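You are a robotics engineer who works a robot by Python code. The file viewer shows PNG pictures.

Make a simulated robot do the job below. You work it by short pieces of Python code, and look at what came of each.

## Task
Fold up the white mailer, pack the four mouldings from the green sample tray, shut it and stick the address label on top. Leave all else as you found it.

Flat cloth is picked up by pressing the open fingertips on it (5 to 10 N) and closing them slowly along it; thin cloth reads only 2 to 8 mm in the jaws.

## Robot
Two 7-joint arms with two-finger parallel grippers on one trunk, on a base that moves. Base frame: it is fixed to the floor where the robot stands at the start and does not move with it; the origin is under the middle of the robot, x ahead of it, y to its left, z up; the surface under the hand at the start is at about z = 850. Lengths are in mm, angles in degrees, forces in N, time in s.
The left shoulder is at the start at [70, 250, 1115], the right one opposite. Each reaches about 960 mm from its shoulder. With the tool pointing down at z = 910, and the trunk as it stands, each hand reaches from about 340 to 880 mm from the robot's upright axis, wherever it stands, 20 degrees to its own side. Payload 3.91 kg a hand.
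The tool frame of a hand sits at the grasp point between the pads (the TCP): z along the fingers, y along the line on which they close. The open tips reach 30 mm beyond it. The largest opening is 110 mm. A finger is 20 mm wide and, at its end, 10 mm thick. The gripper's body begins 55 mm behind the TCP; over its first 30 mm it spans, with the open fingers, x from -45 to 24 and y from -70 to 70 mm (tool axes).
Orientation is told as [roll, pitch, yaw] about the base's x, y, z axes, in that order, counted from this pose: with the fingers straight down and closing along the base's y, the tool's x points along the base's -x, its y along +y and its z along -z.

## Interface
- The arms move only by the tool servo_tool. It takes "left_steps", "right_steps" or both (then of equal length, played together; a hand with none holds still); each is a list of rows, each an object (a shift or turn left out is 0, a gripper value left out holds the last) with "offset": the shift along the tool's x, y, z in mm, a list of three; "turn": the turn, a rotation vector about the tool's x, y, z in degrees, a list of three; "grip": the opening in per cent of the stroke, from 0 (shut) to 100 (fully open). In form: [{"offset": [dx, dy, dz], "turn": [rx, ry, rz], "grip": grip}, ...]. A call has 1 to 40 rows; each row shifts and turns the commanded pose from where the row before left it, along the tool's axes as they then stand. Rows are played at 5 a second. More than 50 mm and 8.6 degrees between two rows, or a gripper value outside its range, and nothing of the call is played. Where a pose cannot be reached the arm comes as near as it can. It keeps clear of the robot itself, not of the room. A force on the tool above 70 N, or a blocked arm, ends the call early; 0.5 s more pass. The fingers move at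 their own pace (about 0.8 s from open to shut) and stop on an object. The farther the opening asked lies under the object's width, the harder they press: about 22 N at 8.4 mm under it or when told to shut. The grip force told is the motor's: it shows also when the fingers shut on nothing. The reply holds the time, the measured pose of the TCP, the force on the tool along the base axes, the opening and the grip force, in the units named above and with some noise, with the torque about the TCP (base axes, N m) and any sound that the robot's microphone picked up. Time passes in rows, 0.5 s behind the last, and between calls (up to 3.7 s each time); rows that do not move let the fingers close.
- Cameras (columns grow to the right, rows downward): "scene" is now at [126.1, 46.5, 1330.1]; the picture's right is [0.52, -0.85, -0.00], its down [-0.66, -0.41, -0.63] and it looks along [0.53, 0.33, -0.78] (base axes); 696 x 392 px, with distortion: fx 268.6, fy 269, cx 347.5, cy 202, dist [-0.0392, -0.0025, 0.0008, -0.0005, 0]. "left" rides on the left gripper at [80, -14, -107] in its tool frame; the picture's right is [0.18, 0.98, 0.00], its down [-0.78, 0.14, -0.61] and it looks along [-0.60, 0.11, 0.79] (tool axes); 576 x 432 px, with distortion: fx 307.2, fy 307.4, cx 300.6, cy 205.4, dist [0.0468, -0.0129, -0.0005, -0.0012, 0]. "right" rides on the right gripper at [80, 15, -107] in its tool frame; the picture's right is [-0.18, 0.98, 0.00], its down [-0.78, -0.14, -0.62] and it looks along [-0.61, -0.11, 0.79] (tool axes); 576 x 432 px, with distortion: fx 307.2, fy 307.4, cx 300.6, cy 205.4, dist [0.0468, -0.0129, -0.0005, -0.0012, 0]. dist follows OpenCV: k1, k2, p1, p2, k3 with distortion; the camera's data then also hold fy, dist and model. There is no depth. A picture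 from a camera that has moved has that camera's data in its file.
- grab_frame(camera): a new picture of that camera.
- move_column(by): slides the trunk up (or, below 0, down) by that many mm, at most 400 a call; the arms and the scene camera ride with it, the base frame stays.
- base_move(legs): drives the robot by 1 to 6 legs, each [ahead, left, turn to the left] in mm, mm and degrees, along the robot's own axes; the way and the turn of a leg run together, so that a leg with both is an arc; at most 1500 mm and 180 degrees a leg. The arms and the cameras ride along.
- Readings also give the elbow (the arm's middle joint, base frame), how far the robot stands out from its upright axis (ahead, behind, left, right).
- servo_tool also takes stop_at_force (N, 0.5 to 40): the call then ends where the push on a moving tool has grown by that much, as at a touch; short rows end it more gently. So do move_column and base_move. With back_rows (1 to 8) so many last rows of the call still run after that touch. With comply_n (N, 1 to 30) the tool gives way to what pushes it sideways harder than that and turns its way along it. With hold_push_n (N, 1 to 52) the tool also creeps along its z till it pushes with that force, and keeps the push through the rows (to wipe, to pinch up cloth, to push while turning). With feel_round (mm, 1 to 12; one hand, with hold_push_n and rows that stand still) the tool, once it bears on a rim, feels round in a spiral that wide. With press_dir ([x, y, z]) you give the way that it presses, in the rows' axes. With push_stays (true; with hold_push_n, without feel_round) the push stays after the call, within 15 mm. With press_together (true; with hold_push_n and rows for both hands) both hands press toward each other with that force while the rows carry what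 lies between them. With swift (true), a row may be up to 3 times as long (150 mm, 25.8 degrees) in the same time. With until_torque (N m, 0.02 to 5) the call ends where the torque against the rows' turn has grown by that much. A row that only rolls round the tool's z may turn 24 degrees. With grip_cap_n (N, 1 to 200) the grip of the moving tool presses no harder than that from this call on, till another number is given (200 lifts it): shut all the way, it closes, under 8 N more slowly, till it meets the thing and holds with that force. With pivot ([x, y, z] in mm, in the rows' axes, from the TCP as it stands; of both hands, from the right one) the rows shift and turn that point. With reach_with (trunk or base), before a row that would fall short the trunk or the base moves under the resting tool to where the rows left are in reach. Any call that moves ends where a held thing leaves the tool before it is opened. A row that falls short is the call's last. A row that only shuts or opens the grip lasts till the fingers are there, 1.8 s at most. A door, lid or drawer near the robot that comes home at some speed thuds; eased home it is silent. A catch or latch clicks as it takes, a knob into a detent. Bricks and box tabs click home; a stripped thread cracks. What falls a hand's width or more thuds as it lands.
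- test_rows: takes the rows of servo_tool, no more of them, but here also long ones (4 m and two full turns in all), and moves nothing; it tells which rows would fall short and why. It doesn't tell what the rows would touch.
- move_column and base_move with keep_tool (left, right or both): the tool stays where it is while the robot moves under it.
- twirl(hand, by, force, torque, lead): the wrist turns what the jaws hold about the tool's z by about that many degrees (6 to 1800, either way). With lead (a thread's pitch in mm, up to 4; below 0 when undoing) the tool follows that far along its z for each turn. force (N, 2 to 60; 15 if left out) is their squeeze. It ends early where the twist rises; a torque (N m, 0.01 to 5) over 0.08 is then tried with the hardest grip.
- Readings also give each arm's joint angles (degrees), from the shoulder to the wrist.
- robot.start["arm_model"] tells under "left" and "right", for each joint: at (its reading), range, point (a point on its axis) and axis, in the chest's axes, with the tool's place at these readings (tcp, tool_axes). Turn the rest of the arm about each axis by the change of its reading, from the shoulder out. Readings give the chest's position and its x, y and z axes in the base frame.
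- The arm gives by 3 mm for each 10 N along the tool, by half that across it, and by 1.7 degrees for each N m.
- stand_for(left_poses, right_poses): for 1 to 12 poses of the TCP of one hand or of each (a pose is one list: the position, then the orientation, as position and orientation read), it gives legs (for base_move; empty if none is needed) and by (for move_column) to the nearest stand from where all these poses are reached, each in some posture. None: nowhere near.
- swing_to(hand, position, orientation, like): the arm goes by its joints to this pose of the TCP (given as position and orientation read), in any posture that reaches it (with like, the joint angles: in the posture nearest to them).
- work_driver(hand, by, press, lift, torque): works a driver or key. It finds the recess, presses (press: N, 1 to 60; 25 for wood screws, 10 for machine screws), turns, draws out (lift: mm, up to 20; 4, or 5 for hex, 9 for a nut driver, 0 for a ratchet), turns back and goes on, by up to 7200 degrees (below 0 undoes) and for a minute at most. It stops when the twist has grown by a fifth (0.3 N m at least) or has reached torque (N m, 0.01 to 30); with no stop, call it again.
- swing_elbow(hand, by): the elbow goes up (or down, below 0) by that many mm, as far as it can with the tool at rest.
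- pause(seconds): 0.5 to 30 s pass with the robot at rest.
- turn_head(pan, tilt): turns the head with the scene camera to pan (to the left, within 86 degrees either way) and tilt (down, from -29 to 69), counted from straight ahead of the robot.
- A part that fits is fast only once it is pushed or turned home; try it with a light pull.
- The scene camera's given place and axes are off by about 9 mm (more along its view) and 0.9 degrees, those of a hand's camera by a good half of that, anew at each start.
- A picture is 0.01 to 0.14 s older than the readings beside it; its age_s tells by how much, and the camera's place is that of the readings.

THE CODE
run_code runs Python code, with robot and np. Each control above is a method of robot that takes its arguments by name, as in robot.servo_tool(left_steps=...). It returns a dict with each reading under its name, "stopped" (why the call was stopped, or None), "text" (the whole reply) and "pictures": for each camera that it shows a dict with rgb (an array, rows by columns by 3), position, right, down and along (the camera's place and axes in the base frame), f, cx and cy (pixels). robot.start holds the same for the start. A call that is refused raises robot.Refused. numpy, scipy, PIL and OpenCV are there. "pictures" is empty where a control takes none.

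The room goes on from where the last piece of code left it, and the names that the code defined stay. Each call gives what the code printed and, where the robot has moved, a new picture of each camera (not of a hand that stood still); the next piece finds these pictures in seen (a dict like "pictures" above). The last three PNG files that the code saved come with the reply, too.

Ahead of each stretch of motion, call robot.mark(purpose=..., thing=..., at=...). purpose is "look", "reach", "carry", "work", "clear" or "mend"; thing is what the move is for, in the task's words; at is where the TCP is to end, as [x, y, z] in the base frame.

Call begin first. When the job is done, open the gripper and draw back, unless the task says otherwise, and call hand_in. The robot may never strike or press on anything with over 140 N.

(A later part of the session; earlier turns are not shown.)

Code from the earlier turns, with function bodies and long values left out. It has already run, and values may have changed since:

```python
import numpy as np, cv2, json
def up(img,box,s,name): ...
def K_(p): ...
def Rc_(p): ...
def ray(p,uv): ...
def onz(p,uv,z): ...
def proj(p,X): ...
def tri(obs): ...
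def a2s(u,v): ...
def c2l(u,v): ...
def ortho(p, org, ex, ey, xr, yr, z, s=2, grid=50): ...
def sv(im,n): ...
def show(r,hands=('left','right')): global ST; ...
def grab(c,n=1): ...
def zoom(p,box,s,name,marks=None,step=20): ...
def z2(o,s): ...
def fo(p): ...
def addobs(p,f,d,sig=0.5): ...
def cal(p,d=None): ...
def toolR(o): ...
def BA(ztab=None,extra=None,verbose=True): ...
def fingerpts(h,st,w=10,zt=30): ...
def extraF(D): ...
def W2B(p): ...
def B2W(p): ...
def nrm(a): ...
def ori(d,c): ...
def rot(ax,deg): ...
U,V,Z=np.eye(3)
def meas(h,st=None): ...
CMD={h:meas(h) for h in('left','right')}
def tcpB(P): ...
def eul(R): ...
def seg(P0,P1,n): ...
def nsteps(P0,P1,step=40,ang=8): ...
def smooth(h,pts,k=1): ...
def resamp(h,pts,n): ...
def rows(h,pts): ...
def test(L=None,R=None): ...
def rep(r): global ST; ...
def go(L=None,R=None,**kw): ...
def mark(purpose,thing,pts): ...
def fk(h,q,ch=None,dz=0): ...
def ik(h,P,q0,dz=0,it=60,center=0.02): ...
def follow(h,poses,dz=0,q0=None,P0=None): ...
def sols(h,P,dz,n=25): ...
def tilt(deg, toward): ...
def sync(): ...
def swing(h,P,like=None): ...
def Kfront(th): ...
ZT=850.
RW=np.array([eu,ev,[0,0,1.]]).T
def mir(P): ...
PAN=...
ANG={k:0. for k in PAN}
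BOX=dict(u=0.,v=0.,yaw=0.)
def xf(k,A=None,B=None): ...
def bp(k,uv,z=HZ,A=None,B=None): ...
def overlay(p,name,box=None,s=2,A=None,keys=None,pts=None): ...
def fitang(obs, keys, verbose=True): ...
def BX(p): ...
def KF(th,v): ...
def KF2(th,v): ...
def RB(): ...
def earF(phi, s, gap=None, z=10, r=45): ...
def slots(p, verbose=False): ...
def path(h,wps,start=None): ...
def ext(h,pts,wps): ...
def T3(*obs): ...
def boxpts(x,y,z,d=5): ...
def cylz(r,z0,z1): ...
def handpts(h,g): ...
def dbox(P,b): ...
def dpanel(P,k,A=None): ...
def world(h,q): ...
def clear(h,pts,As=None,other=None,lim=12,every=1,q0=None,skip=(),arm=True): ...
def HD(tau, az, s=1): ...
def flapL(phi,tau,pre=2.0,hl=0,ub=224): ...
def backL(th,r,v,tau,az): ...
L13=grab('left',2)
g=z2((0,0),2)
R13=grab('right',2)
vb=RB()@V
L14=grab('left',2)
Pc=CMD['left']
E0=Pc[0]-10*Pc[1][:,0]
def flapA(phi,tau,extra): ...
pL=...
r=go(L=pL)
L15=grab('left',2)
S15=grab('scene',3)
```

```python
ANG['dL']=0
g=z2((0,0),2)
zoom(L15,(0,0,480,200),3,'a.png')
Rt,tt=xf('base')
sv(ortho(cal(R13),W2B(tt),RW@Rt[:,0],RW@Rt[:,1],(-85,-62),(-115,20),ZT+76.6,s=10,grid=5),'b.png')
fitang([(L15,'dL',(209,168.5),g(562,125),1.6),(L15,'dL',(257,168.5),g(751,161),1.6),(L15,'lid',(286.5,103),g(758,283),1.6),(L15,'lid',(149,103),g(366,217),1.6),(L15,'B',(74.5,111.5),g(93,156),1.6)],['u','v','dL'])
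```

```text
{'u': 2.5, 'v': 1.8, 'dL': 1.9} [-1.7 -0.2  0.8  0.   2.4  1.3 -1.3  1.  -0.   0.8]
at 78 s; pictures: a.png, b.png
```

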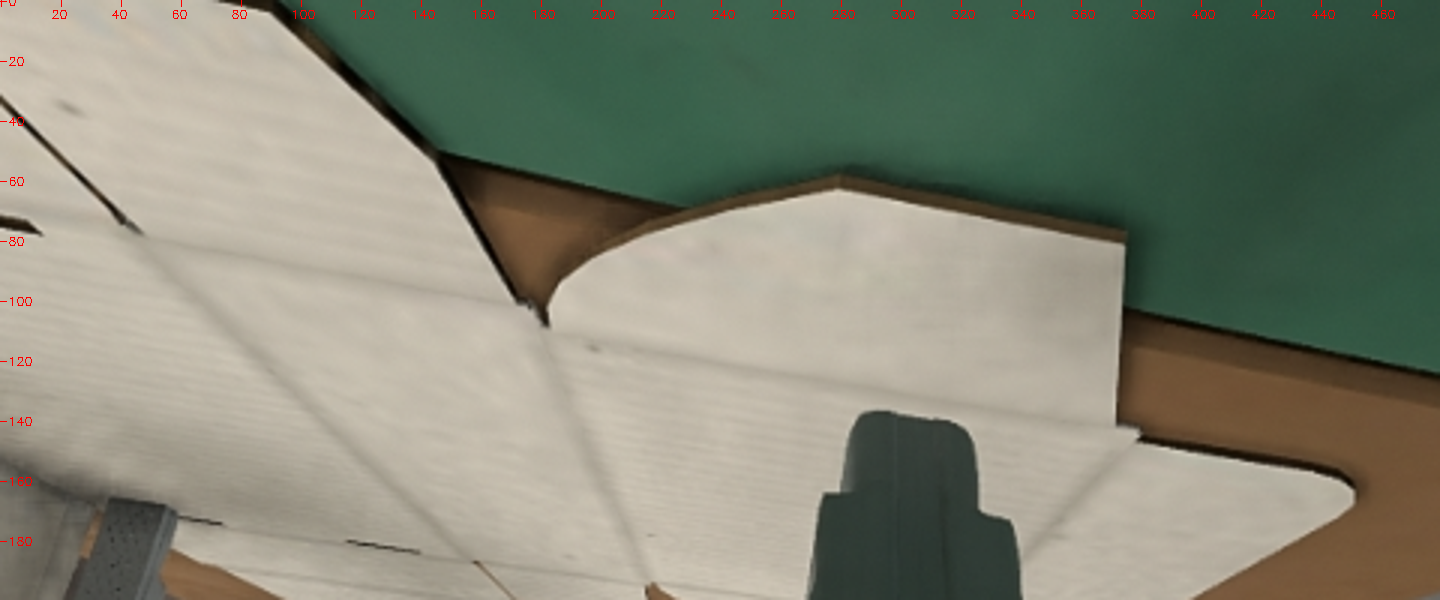

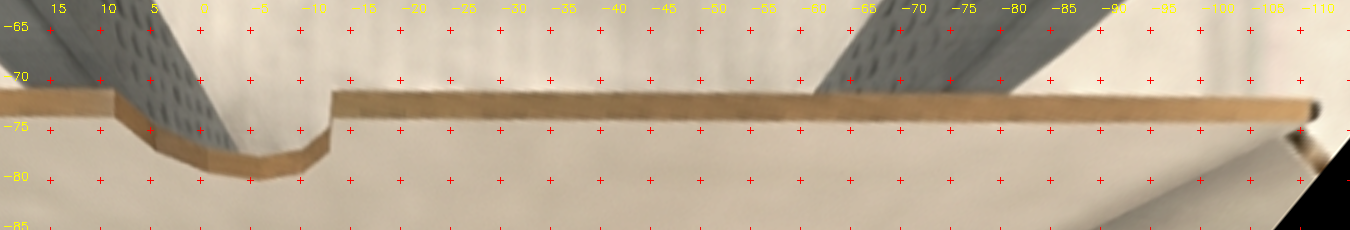

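```python
HZ=1.3
R0_=HD(0,0)
pL=path('left',[([237,166,14],HD(12,0),0,12),([237,171,3],R0_,0,8),([237,171,-1.5],None,0,2.5),([237,166,-2.2],None,0,1.7),([237,163.2,-2.2],None,0,1.0)])
mark('mend','white mailer dust flap',pL)
r=go(L=pL)
pL=[(np.array([237,v,z]),R0_,0) for v,z in[(162.8,-1),(162.2,1),(161.5,3.5),(160.6,6.5),(159.6,10)]]
r=go(L=pL)
L16=grab('left',2);overlay(L16,'a.png',box=(0,100,400,260),s=3)
```

```text
t 81.4 stopped: None
  left tip [237.5 166.4  -0.2] err [0.5 3.2 2. ] 0.5deg F [-0.4  6.5  5.4] gap 0.0 gf 15.7 q [ 72   7 -77  29  71 -79 -70]
  right tip [-42.8 -28.5   2.4] err [ 0.2  0.  -0. ] 0.3deg F [-1.4 -4.4 25.6] gap 109.8 gf 0.0 q [ 59  22 -80  98  61 -92  75]
  > right_still pressing with: 25
  > left joints allow a turn about the tool's z of: [100.0, -240.0]
t 83.3 stopped: None
  left tip [235.3 161.4   8.9] err [-1.7  1.8 -1.1] 0.4deg F [-0.6 -0.8 -0.7] gap 0.0 gf 16.3 q [ 72   8 -76  31  72 -81 -70]
  right tip [-42.7 -29.8   3.4] err [ 0.2 -1.3  1. ] 0.8deg F [-0.2 -2.3 24.5] gap 109.8 gf 0.1 q [ 59  22 -80  98  61 -92  76]
  > right_still pressing with: 25
  > left joints allow a turn about the tool's z of: [100.0, -240.0]
at 83 s; pictures: scene, left, a.png
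```

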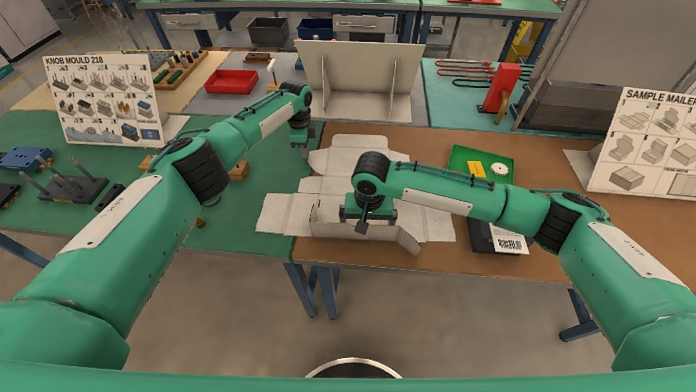

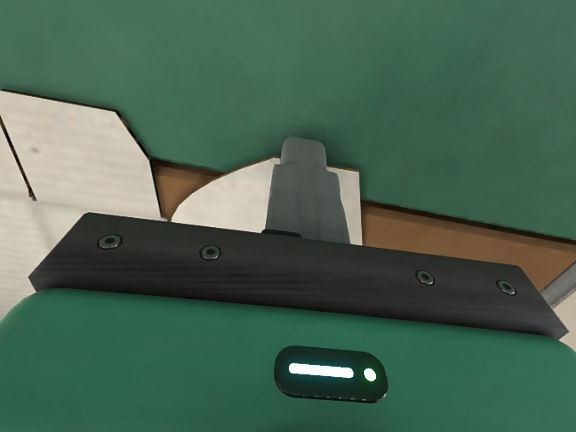

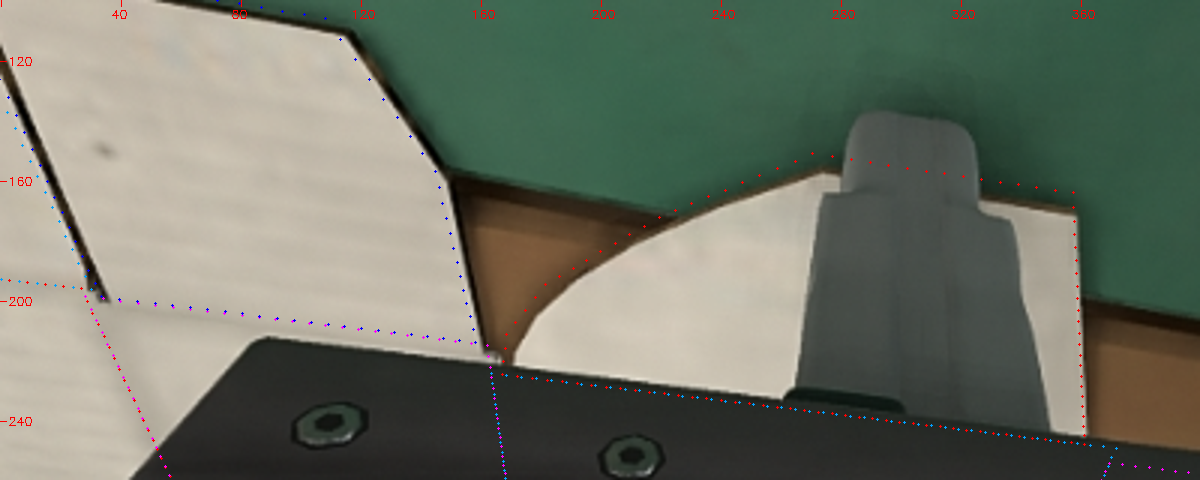

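```python
HZ=1.3
R17=grab('right',2);g3=z2((0,100),3)
fitang([(L16,'eBL',(129,178),g3(347,36),2.6),(L16,'dL',(209,168.5),g3(822,173),2.6),(L16,'dL',(257,168.5),g3(1077,214),2.6),(L16,'B',(74.5,111.5),g3(108,301),2.6)],['u','v','yaw'])
CMD['right']=(meas('right')[0]+[0,1,-8.5],CMD['right'][1])
RP=RB()@ori(-Z,-V)
pR=path('right',[(CMD['right'][0]+[8,0,22],None,90,20),(BX([-30,-40,60]),RB()@ori(-Z,[-1,-0.6,0]),40,25),(BX([-45,-45,96]),RB()@ori(-Z,[-0.3,-1,0]),25,25),(BX([-71.5,-45,92]),RP,27,15)])
pL=path('left',[([215,178,22],HD(10,0),0,15),([175,182,10],HD(22,0),0,15)])
clear('right',pR,every=2);clear('left',pL,every=2);test(L=pL,R=pR)
```

```text
{'u': 2.2, 'v': 2.4, 'yaw': -3.6} [-1.6 -0.7  0.8  0.4  1.4  0.7 -0.4  1.1]
0 [-39. -29.   6.] q[ 60  21 -80  97  62 -92  74] m23 e0 
2 [-34. -30.  28.] q[ 63  22 -81  98  65 -92  68] m23 e0 
4 [-31. -34.  49.] q[ 66  23 -82  99  68 -92  54] m23 e0 
6 [-33. -36.  66.] q[ 69  23 -84 101  71 -91  41] m24 e0 
8 [-38. -38.  78.] q[ 72  24 -85 102  73 -91  28] m24 e0 
10 [-43. -39.  90.] q[ 74  25 -86 104  75 -90  15] m25 e0 
12 [-54. -39.  95.] q[ 75  25 -88 106  76 -90   5] m25 e0 
14 [-72. -38.  92.] q[ 76  25 -90 109  76 -89  -4] m26 e0 
0 [230. 166.  14.] q[ 71  11 -75  35  73 -80 -70] m33 e0 
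2 [215. 178.  22.] q[ 69  17 -71  43  77 -80 -70] m35 e0 
4 [188. 181.  14.] q[ 65  23 -68  52  82 -78 -70] m37 e0 cam-key 18
5 [175. 182.  10.] q[ 63  26 -66  56  84 -77 -71] m38 e0 cam-key 6
15 every row is in reach
at 83 s; pictures: scene
```

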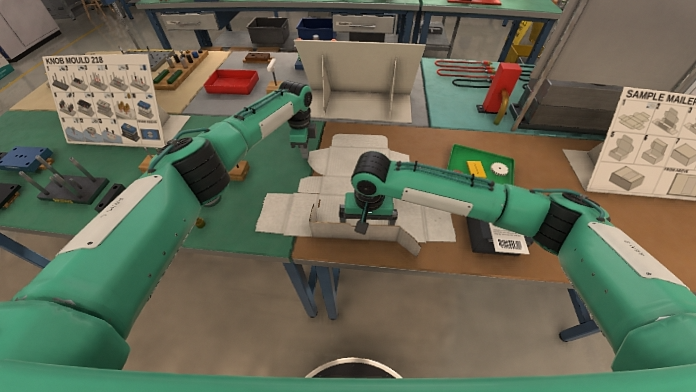

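```python
pL=path('left',[([215,178,18],HD(5,0),0,15),([190,186,14],HD(8,0),0,15)])
clear('left',pL,every=5)
mark('reach','white mailer front wall',pR)
r=go(L=pL,R=pR)
sync()
R18=grab('right',2);overlay(R18,'a.png')
```

```text
0 [230. 166.  13.] q[ 72  10 -75  34  72 -81 -69] m32 e0 
4 [190. 186.  14.] q[ 68  22 -73  53  76 -81 -65] m34 e0 
t 87.8 stopped: None
  left tip [189.8 187.6  13.5] err [-0.2  1.6 -0.5] 0.2deg F [ 0.8 -0.7  0.6] gap 0.0 gf 16.3 q [ 68  23 -73  55  76 -81 -64]
  right tip [-70.7 -36.6  88.2] err [ 1.3  1.5 -3.8] 0.6deg F [ 0.   0.2 -0.3] gap 29.2 gf 0.0 q [ 71  26 -84 109  73 -93  -4]
  > left joints allow a turn about the tool's z of: [100.0, -240.0]
  > right joints allow a turn about the tool's z of: [180.0, -170.0]
at 88 s; pictures: scene, right, left, a.png
```

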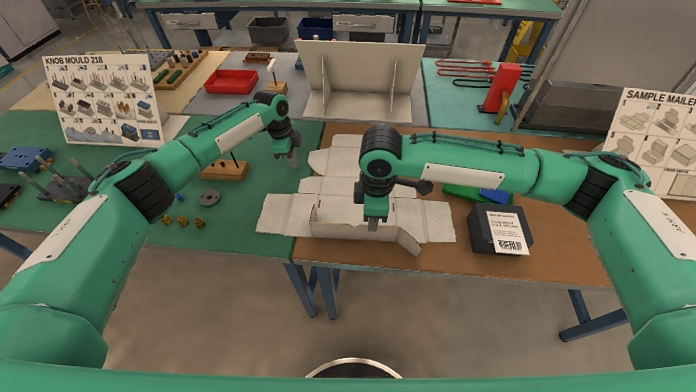

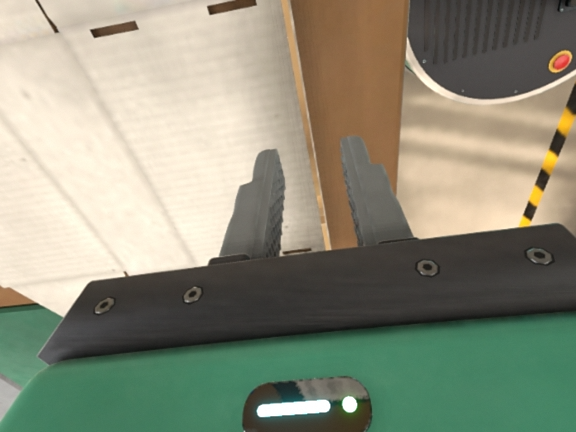

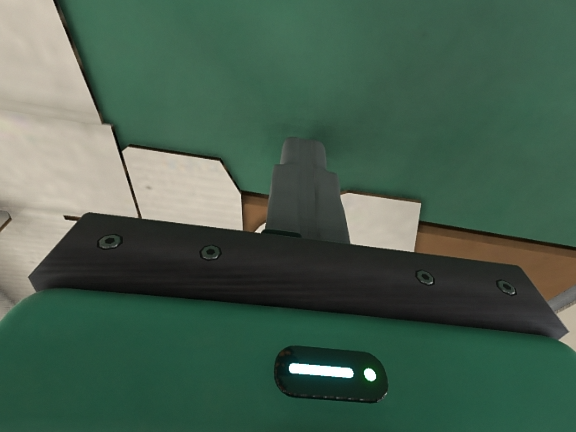

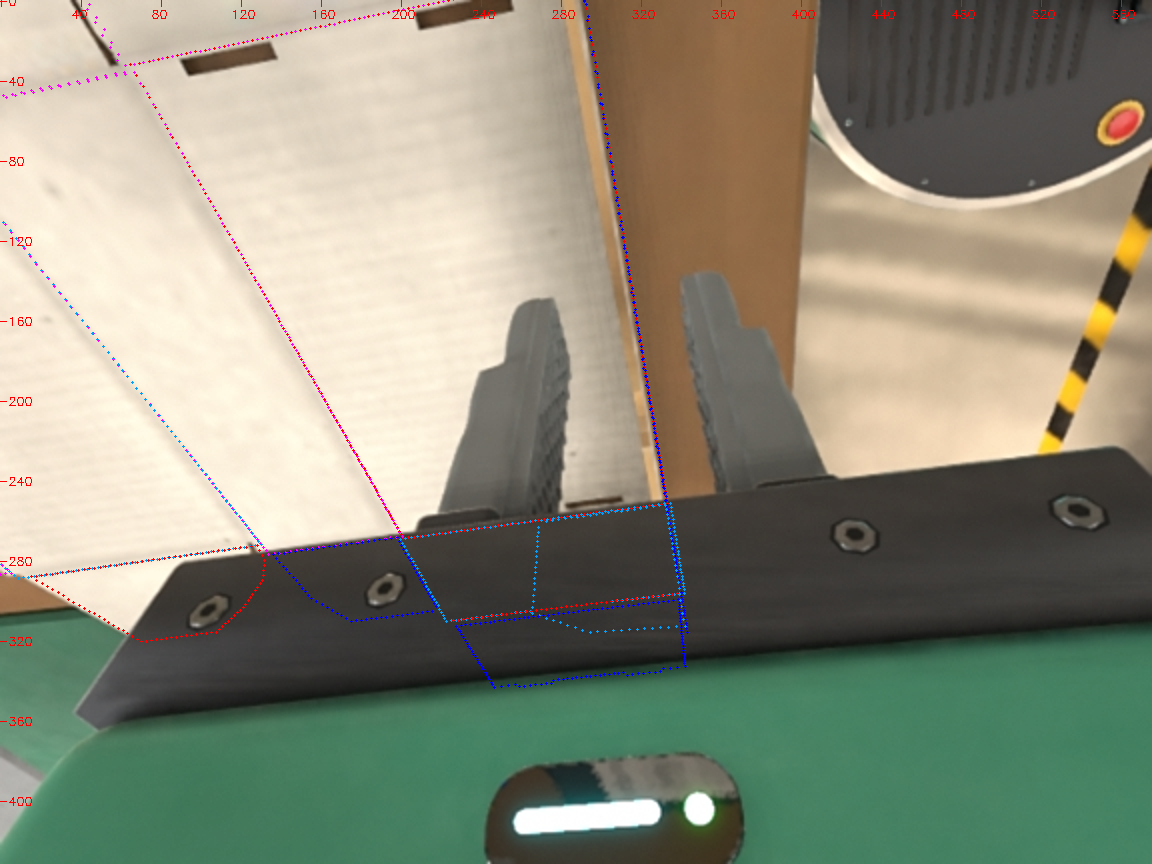

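```python
o=slots(R18,1);o=[x[:4]+(2.6,) for x in o];fitang(o,['u','v'])
RP=RB()@ori(-Z,-V)
pR=path('right',[(BX([-72,-45,60]),RP,24,25),(BX([-72,-45,12]),RP,16,20),(BX([-72,-45,5]),RP,10,5),(None,None,0,None,3)])
mark('reach','white mailer front wall',pR)
r=go(R=pR)
G0=np.array([-72,-45,5.])
def holdF(u,v,H,pitch,yaw=0):
    # right hand on the front wall, for the box at (u,v,yaw), its front crease H above the bench
    Rp=rot(Z,yaw)@rot(V,-pitch);return (np.array([u,v,H])+rot(Z,yaw)@[-72,-45,0]+Rp@[0,0,5],Rp@ori(-Z,-V),0)
a=holdF(-20,-12,110,10)
pR=path('right',[(CMD['right'][0]+[-2,0,15],None,0,8),(a[0],a[1],0,16)])
print(a[1][:,2])
mark('carry','white mailer',pR)
r=go(R=pR)
```

```text
right -37.8 107.2 2.9 -2.2 4.5 29.25
right 37.8 -107.2 3.1 -2.4 4.75 29.75
{'u': 4.7, 'v': -0.3} [ 0.3  0.4 -0.1 -0.1]
t 90.7 stopped: None
  left tip [190.  187.   13.3] err [ 0.2 -0.6 -0.2] 0.0deg F [-0.3 -0.1 -0.6] gap 0.0 gf 15.8 q [ 68  23 -73  55  76 -81 -64]
  right tip [-71.5 -41.2   6. ] err [-1.5 -0.5  1. ] 0.2deg F [ 0.6 -0.8 -0.4] gap 3.1 gf 21.8 q [ 65  26 -90 105  65 -86  -6]
  > left_mean force: [0.01, 0.23, -0.02]
  > right_mean force: [-0.1, -0.28, 0.13]
  > right joints allow a turn about the tool's z of: [200.0, -170.0]
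[ 0.2  0.  -1. ]
t 92.9 stopped: None
  left tip [189.9 186.9  13.2] err [ 0.1 -0.6 -0.3] 0.0deg F [0.9 0.1 0.4] gap 0.0 gf 15.7 q [ 68  23 -73  55  76 -81 -64]
  right tip [-95.8 -59.3 115.3] err [-2.9 -2.3  0.3] 0.1deg F [-0.4 -0.7 -0.6] gap 3.1 gf 22.1 q [ 73  30 -86 122  65 -94   0]
  > right joints allow a turn about the tool's z of: [180.0, -180.0]
at 93 s; pictures: scene, right
```

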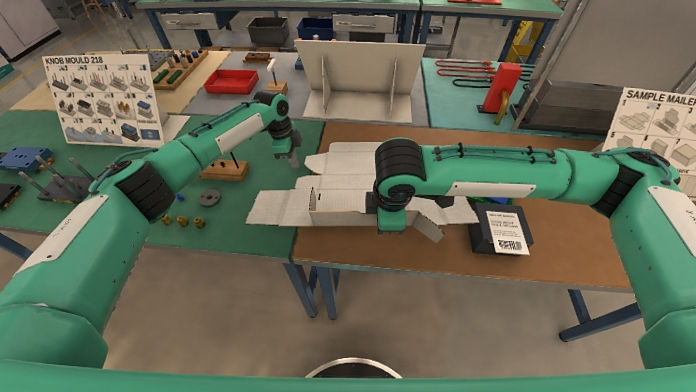

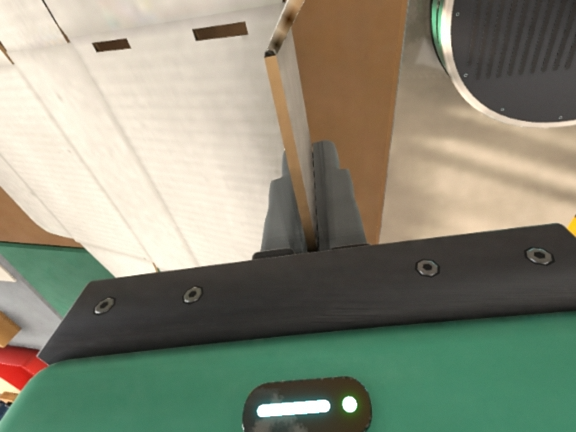

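```python
def xf(k,A=None,B=None):
    A=A or ANG;B=B or BOX
    if k=='base':
        Rz=rot(Z,B['yaw']);Rp=rot(V,B.get('pitch',0))@rot(U,B.get('roll',0));p=np.array([-71.5,0,HZ])
        return Rz@Rp,Rz@(p-Rp@p)+np.array([B['u'],B['v'],B.get('z',0.)])
    par,pt,ax,_=PAN[k];R,t=xf(par,A,B);p=np.array([*pt,HZ]);Ri=rot(ax,A[k])
    return R@Ri,R@(p-Ri@p)+t
BOX.update(u=-23,v=-14,yaw=0,z=110,pitch=14,roll=0);ANG['F']=66
L19=grab('left',2);S19=grab('scene',3)
overlay(L19,'a.png');overlay(S19,'b.png',box=(235,130,490,250),s=6)
```

```text
at 93 s; pictures: a.png, b.png
```

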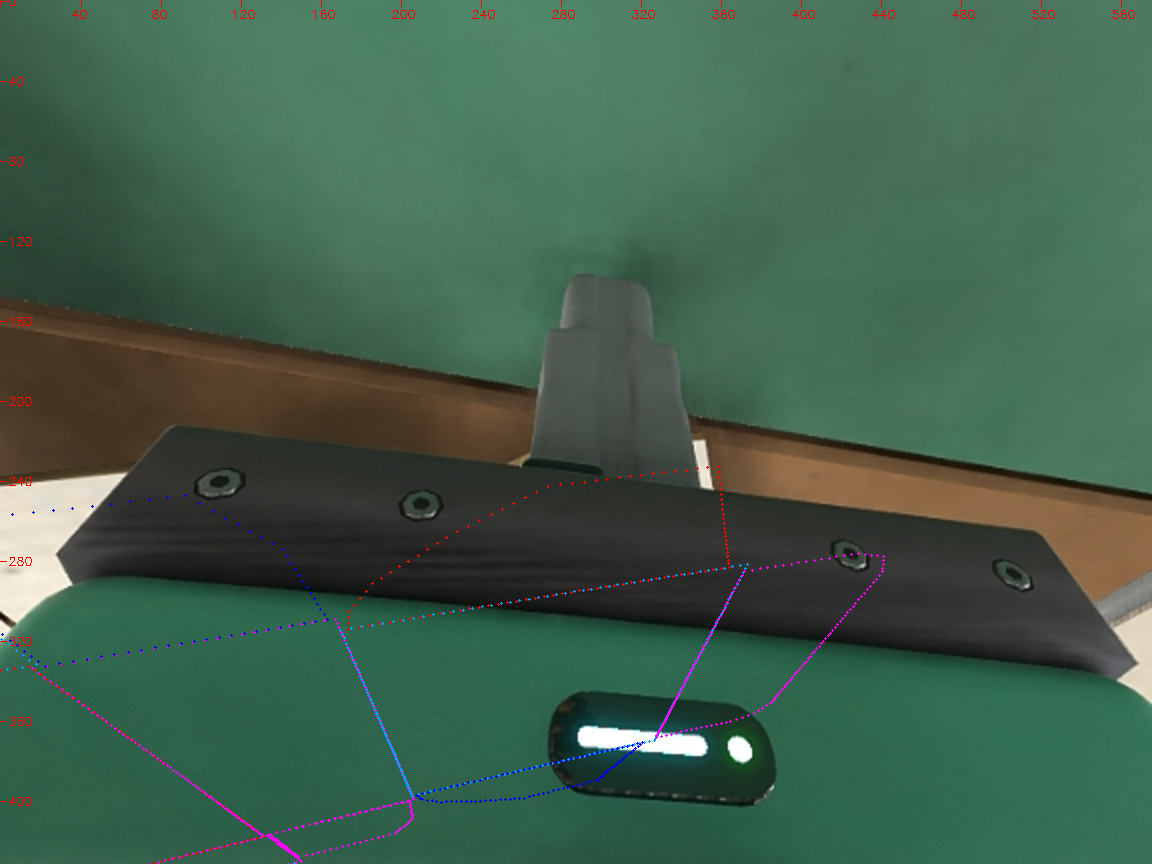

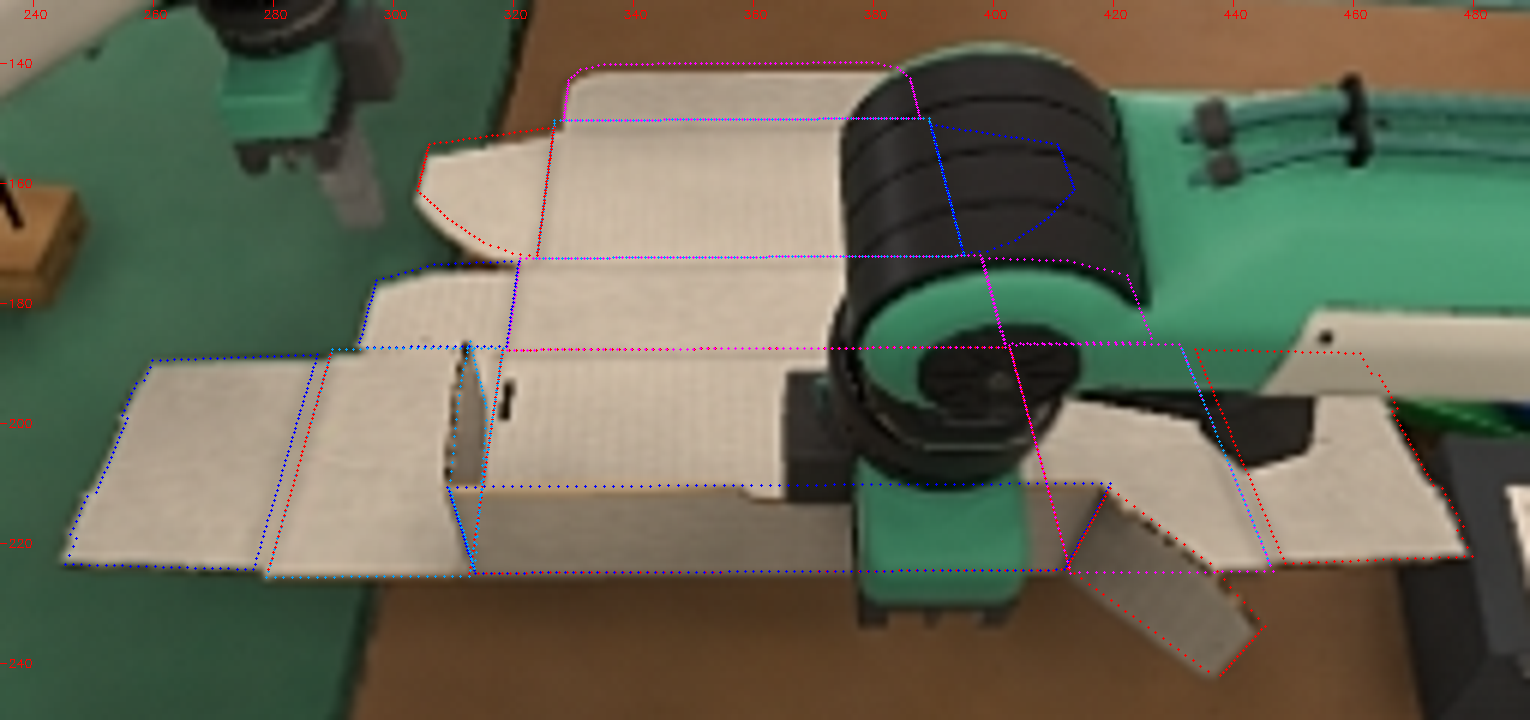

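```python
BOX['pitch']=15
pL=path('left',[([170,172,8],HD(16,0),0,14),([160,150,8],HD(30,0),0,12),([160,136,12],HD(36,0),0,8),([160,122,24],HD(38,0),0,9)])
clear('left',pL,every=2)
mark('reach','white mailer lid',pL)
r=go(L=pL)
a=holdF(-20,-12,4,0)
pR=path('right',[(a[0],a[1],0,12)])
pL=path('left',[([158,114,40],HD(38,5),0,12)])
mark('carry','white mailer',pR)
r=go(L=pL,R=pR)
```

```text
0 [180. 180.  11.] q[ 66  24 -72  57  78 -79 -63] m36 e0 
2 [167. 165.   8.] q[ 62  27 -68  61  83 -75 -63] m40 e0 
4 [160. 150.   8.] q[ 59  28 -63  61  89 -72 -67] m43 e0 fing-dL 4
6 [160. 136.  12.] q[ 57  27 -61  60  93 -71 -70] m44 e0 fing-dL 0
8 [160. 127.  20.] q[ 57  27 -60  61  93 -71 -69] m44 e0 fing-dL 0
9 [160. 122.  24.] q[ 57  27 -60  61  93 -71 -69] m44 e0 fing-dL 0
t 95.2 stopped: None
  left tip [161.1 123.1  24.2] err [1.1 1.1 0.2] 0.2deg F [ 1.   2.3 -1. ] gap 0.0 gf 16.1 q [ 57  27 -59  62  92 -71 -68]
  right tip [-95.3 -59.7 115.1] err [-2.4 -2.7  0.1] 1.0deg F [-0.6 -2.9  0.2] gap 2.8 gf 21.7 q [ 73  30 -86 122  65 -94   1]
  > left joints allow a turn about the tool's z of: [100.0, -240.0]
t 97.4 stopped: None
  left tip [159.  113.8  38.6] err [ 1.  -0.2 -1.4] 0.2deg F [-1.  -0.6 -3.3] gap 0.0 gf 15.3 q [ 58  25 -59  61  93 -75 -72]
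  right tip [-91.8 -57.9   9. ] err [ 0.2 -0.9  0. ] 1.9deg F [ 2.4 -0.9  2. ] gap 3.7 gf 21.8 q [ 64  29 -90 111  63 -85  -7]
  > left joints allow a turn about the tool's z of: [100.0, -240.0]
  > right joints allow a turn about the tool's z of: [200.0, -170.0]
at 97 s; pictures: scene, right, left
```

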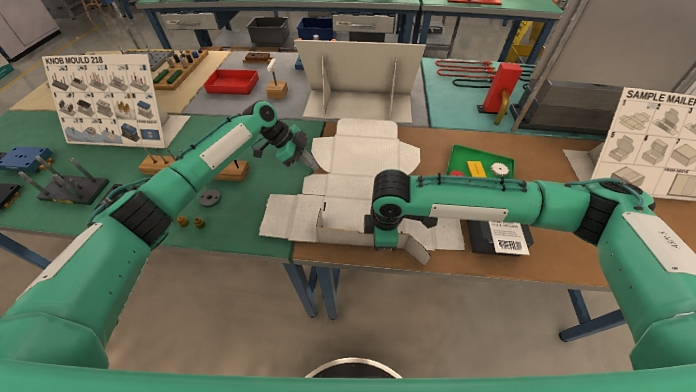

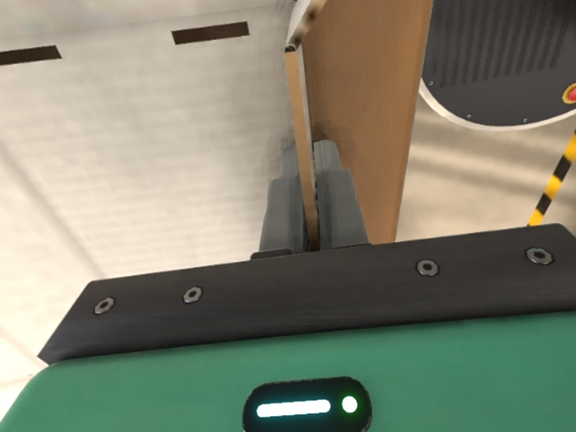

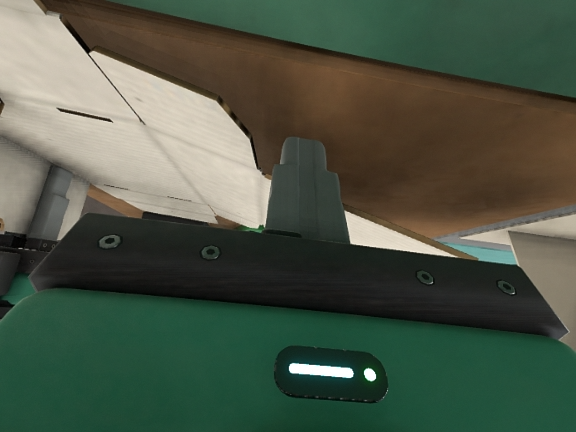

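```python
L20=grab('left',2);S20=grab('scene',3);R20=grab('right',2)
BOX.update(u=-20,v=-14,yaw=-2,z=3,pitch=-4,roll=0);ANG.update(F=93,B=10,lid=5,dL=20)
overlay(L20,'a.png');overlay(S20,'b.png',box=(245,105,490,270),s=6);overlay(R20,'c.png')
```

```text
at 97 s; pictures: a.png, b.png, c.png
```

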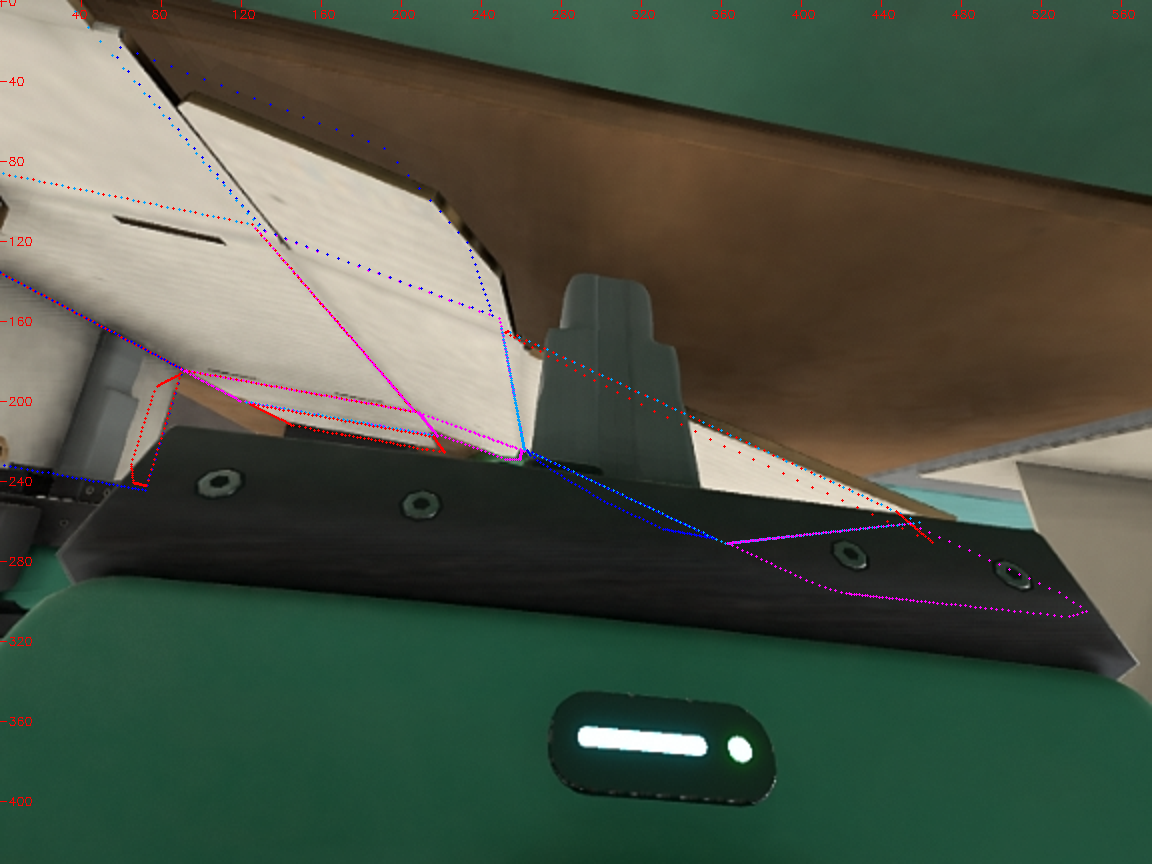

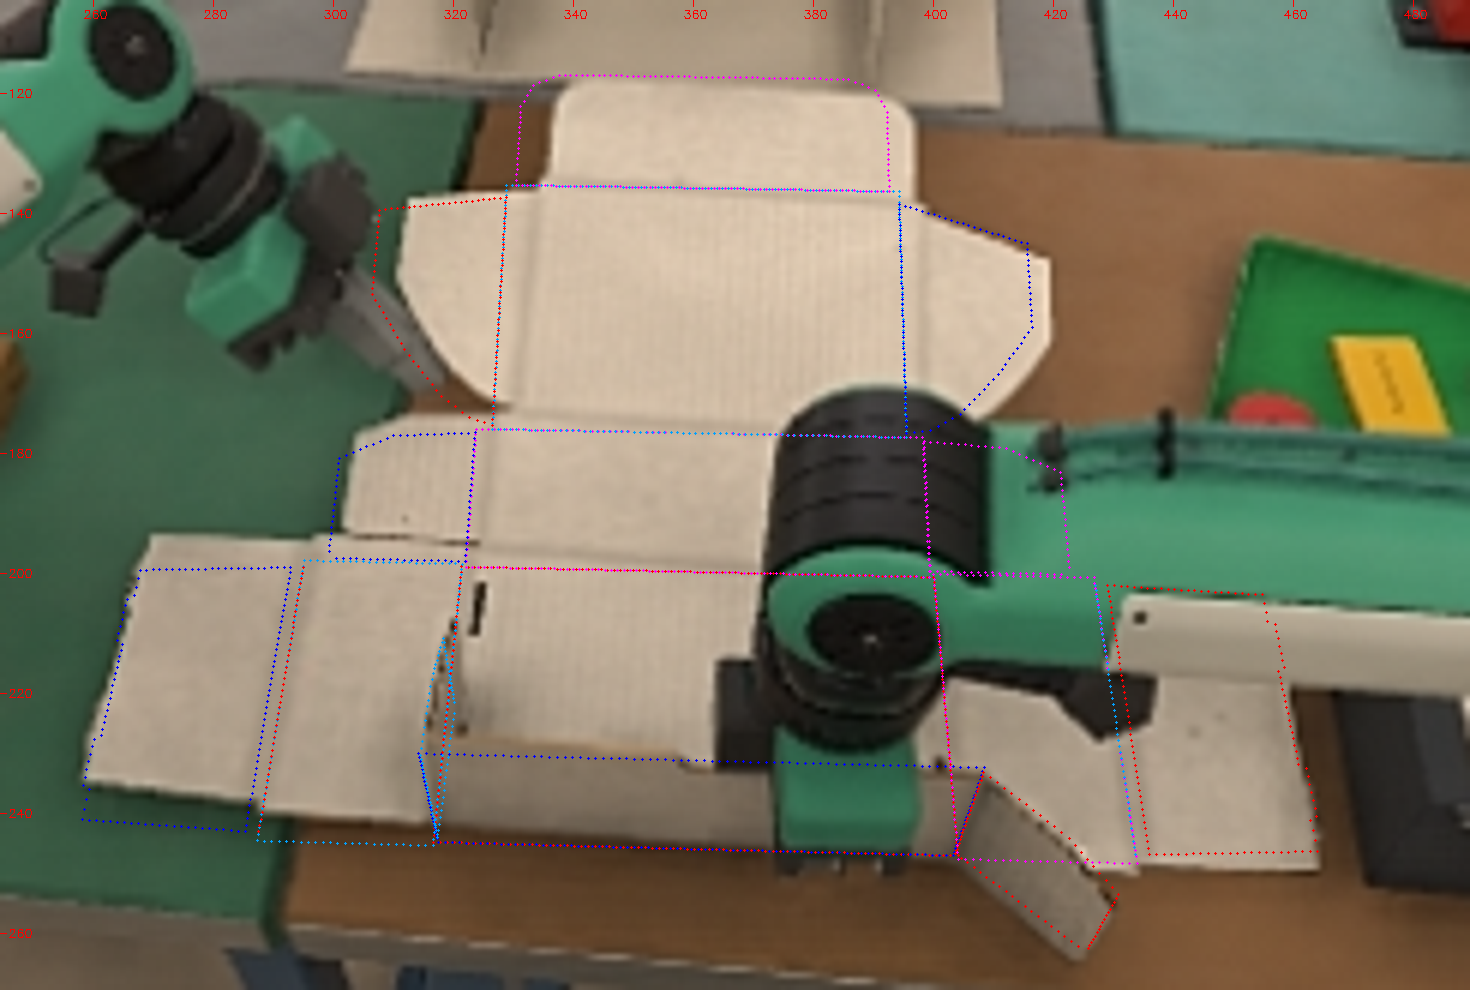

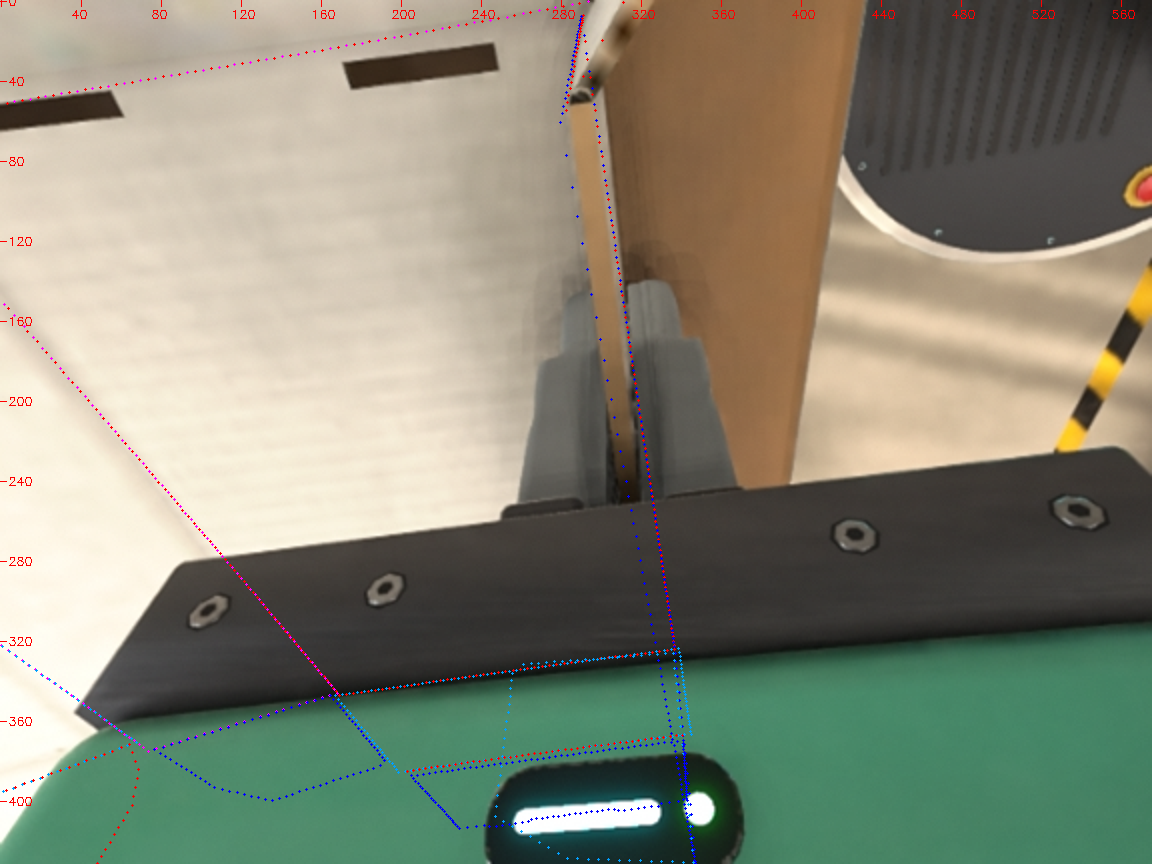

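```python
mark('work','white mailer floor (hold down)',[holdF(-20,-12,0,0)])
r=go(R=path('right',[(None,None,None,None,8)]),hold_push_n=30,push_stays=True)
L21=grab('left',2);S21=grab('scene',3);R21=grab('right',2)
BOX.update(u=-20,v=-16,yaw=-3,z=0,pitch=-3,roll=0);ANG.update(F=93,B=14,lid=3,dL=14)
overlay(L21,'a.png');overlay(S21,'b.png',box=(245,105,490,270),s=6);overlay(R21,'c.png')
```

```text
t 99.1 stopped: None
  left tip [158.9 114.1  39.1] err [ 0.9  0.1 -0.9] 0.3deg F [-0.8  1.2 -1.9] gap 0.0 gf 15.9 q [ 58  25 -59  60  93 -75 -72]
  right tip [-92.8 -58.3   2.3] err [-0.8 -1.3 -6.7] 1.4deg F [-2.4 -1.3 28.9] gap 3.7 gf 22.2 q [ 64  29 -90 110  63 -86  -8]
  > left_mean force: [-1.1, 0.43, -2.81]
  > right_mean force: [0.23, -0.76, 21.34]
  > right_still pressing with: 30
  > right joints allow a turn about the tool's z of: [210.0, -170.0]
at 99 s; pictures: scene, right, a.png, b.png, c.png
```

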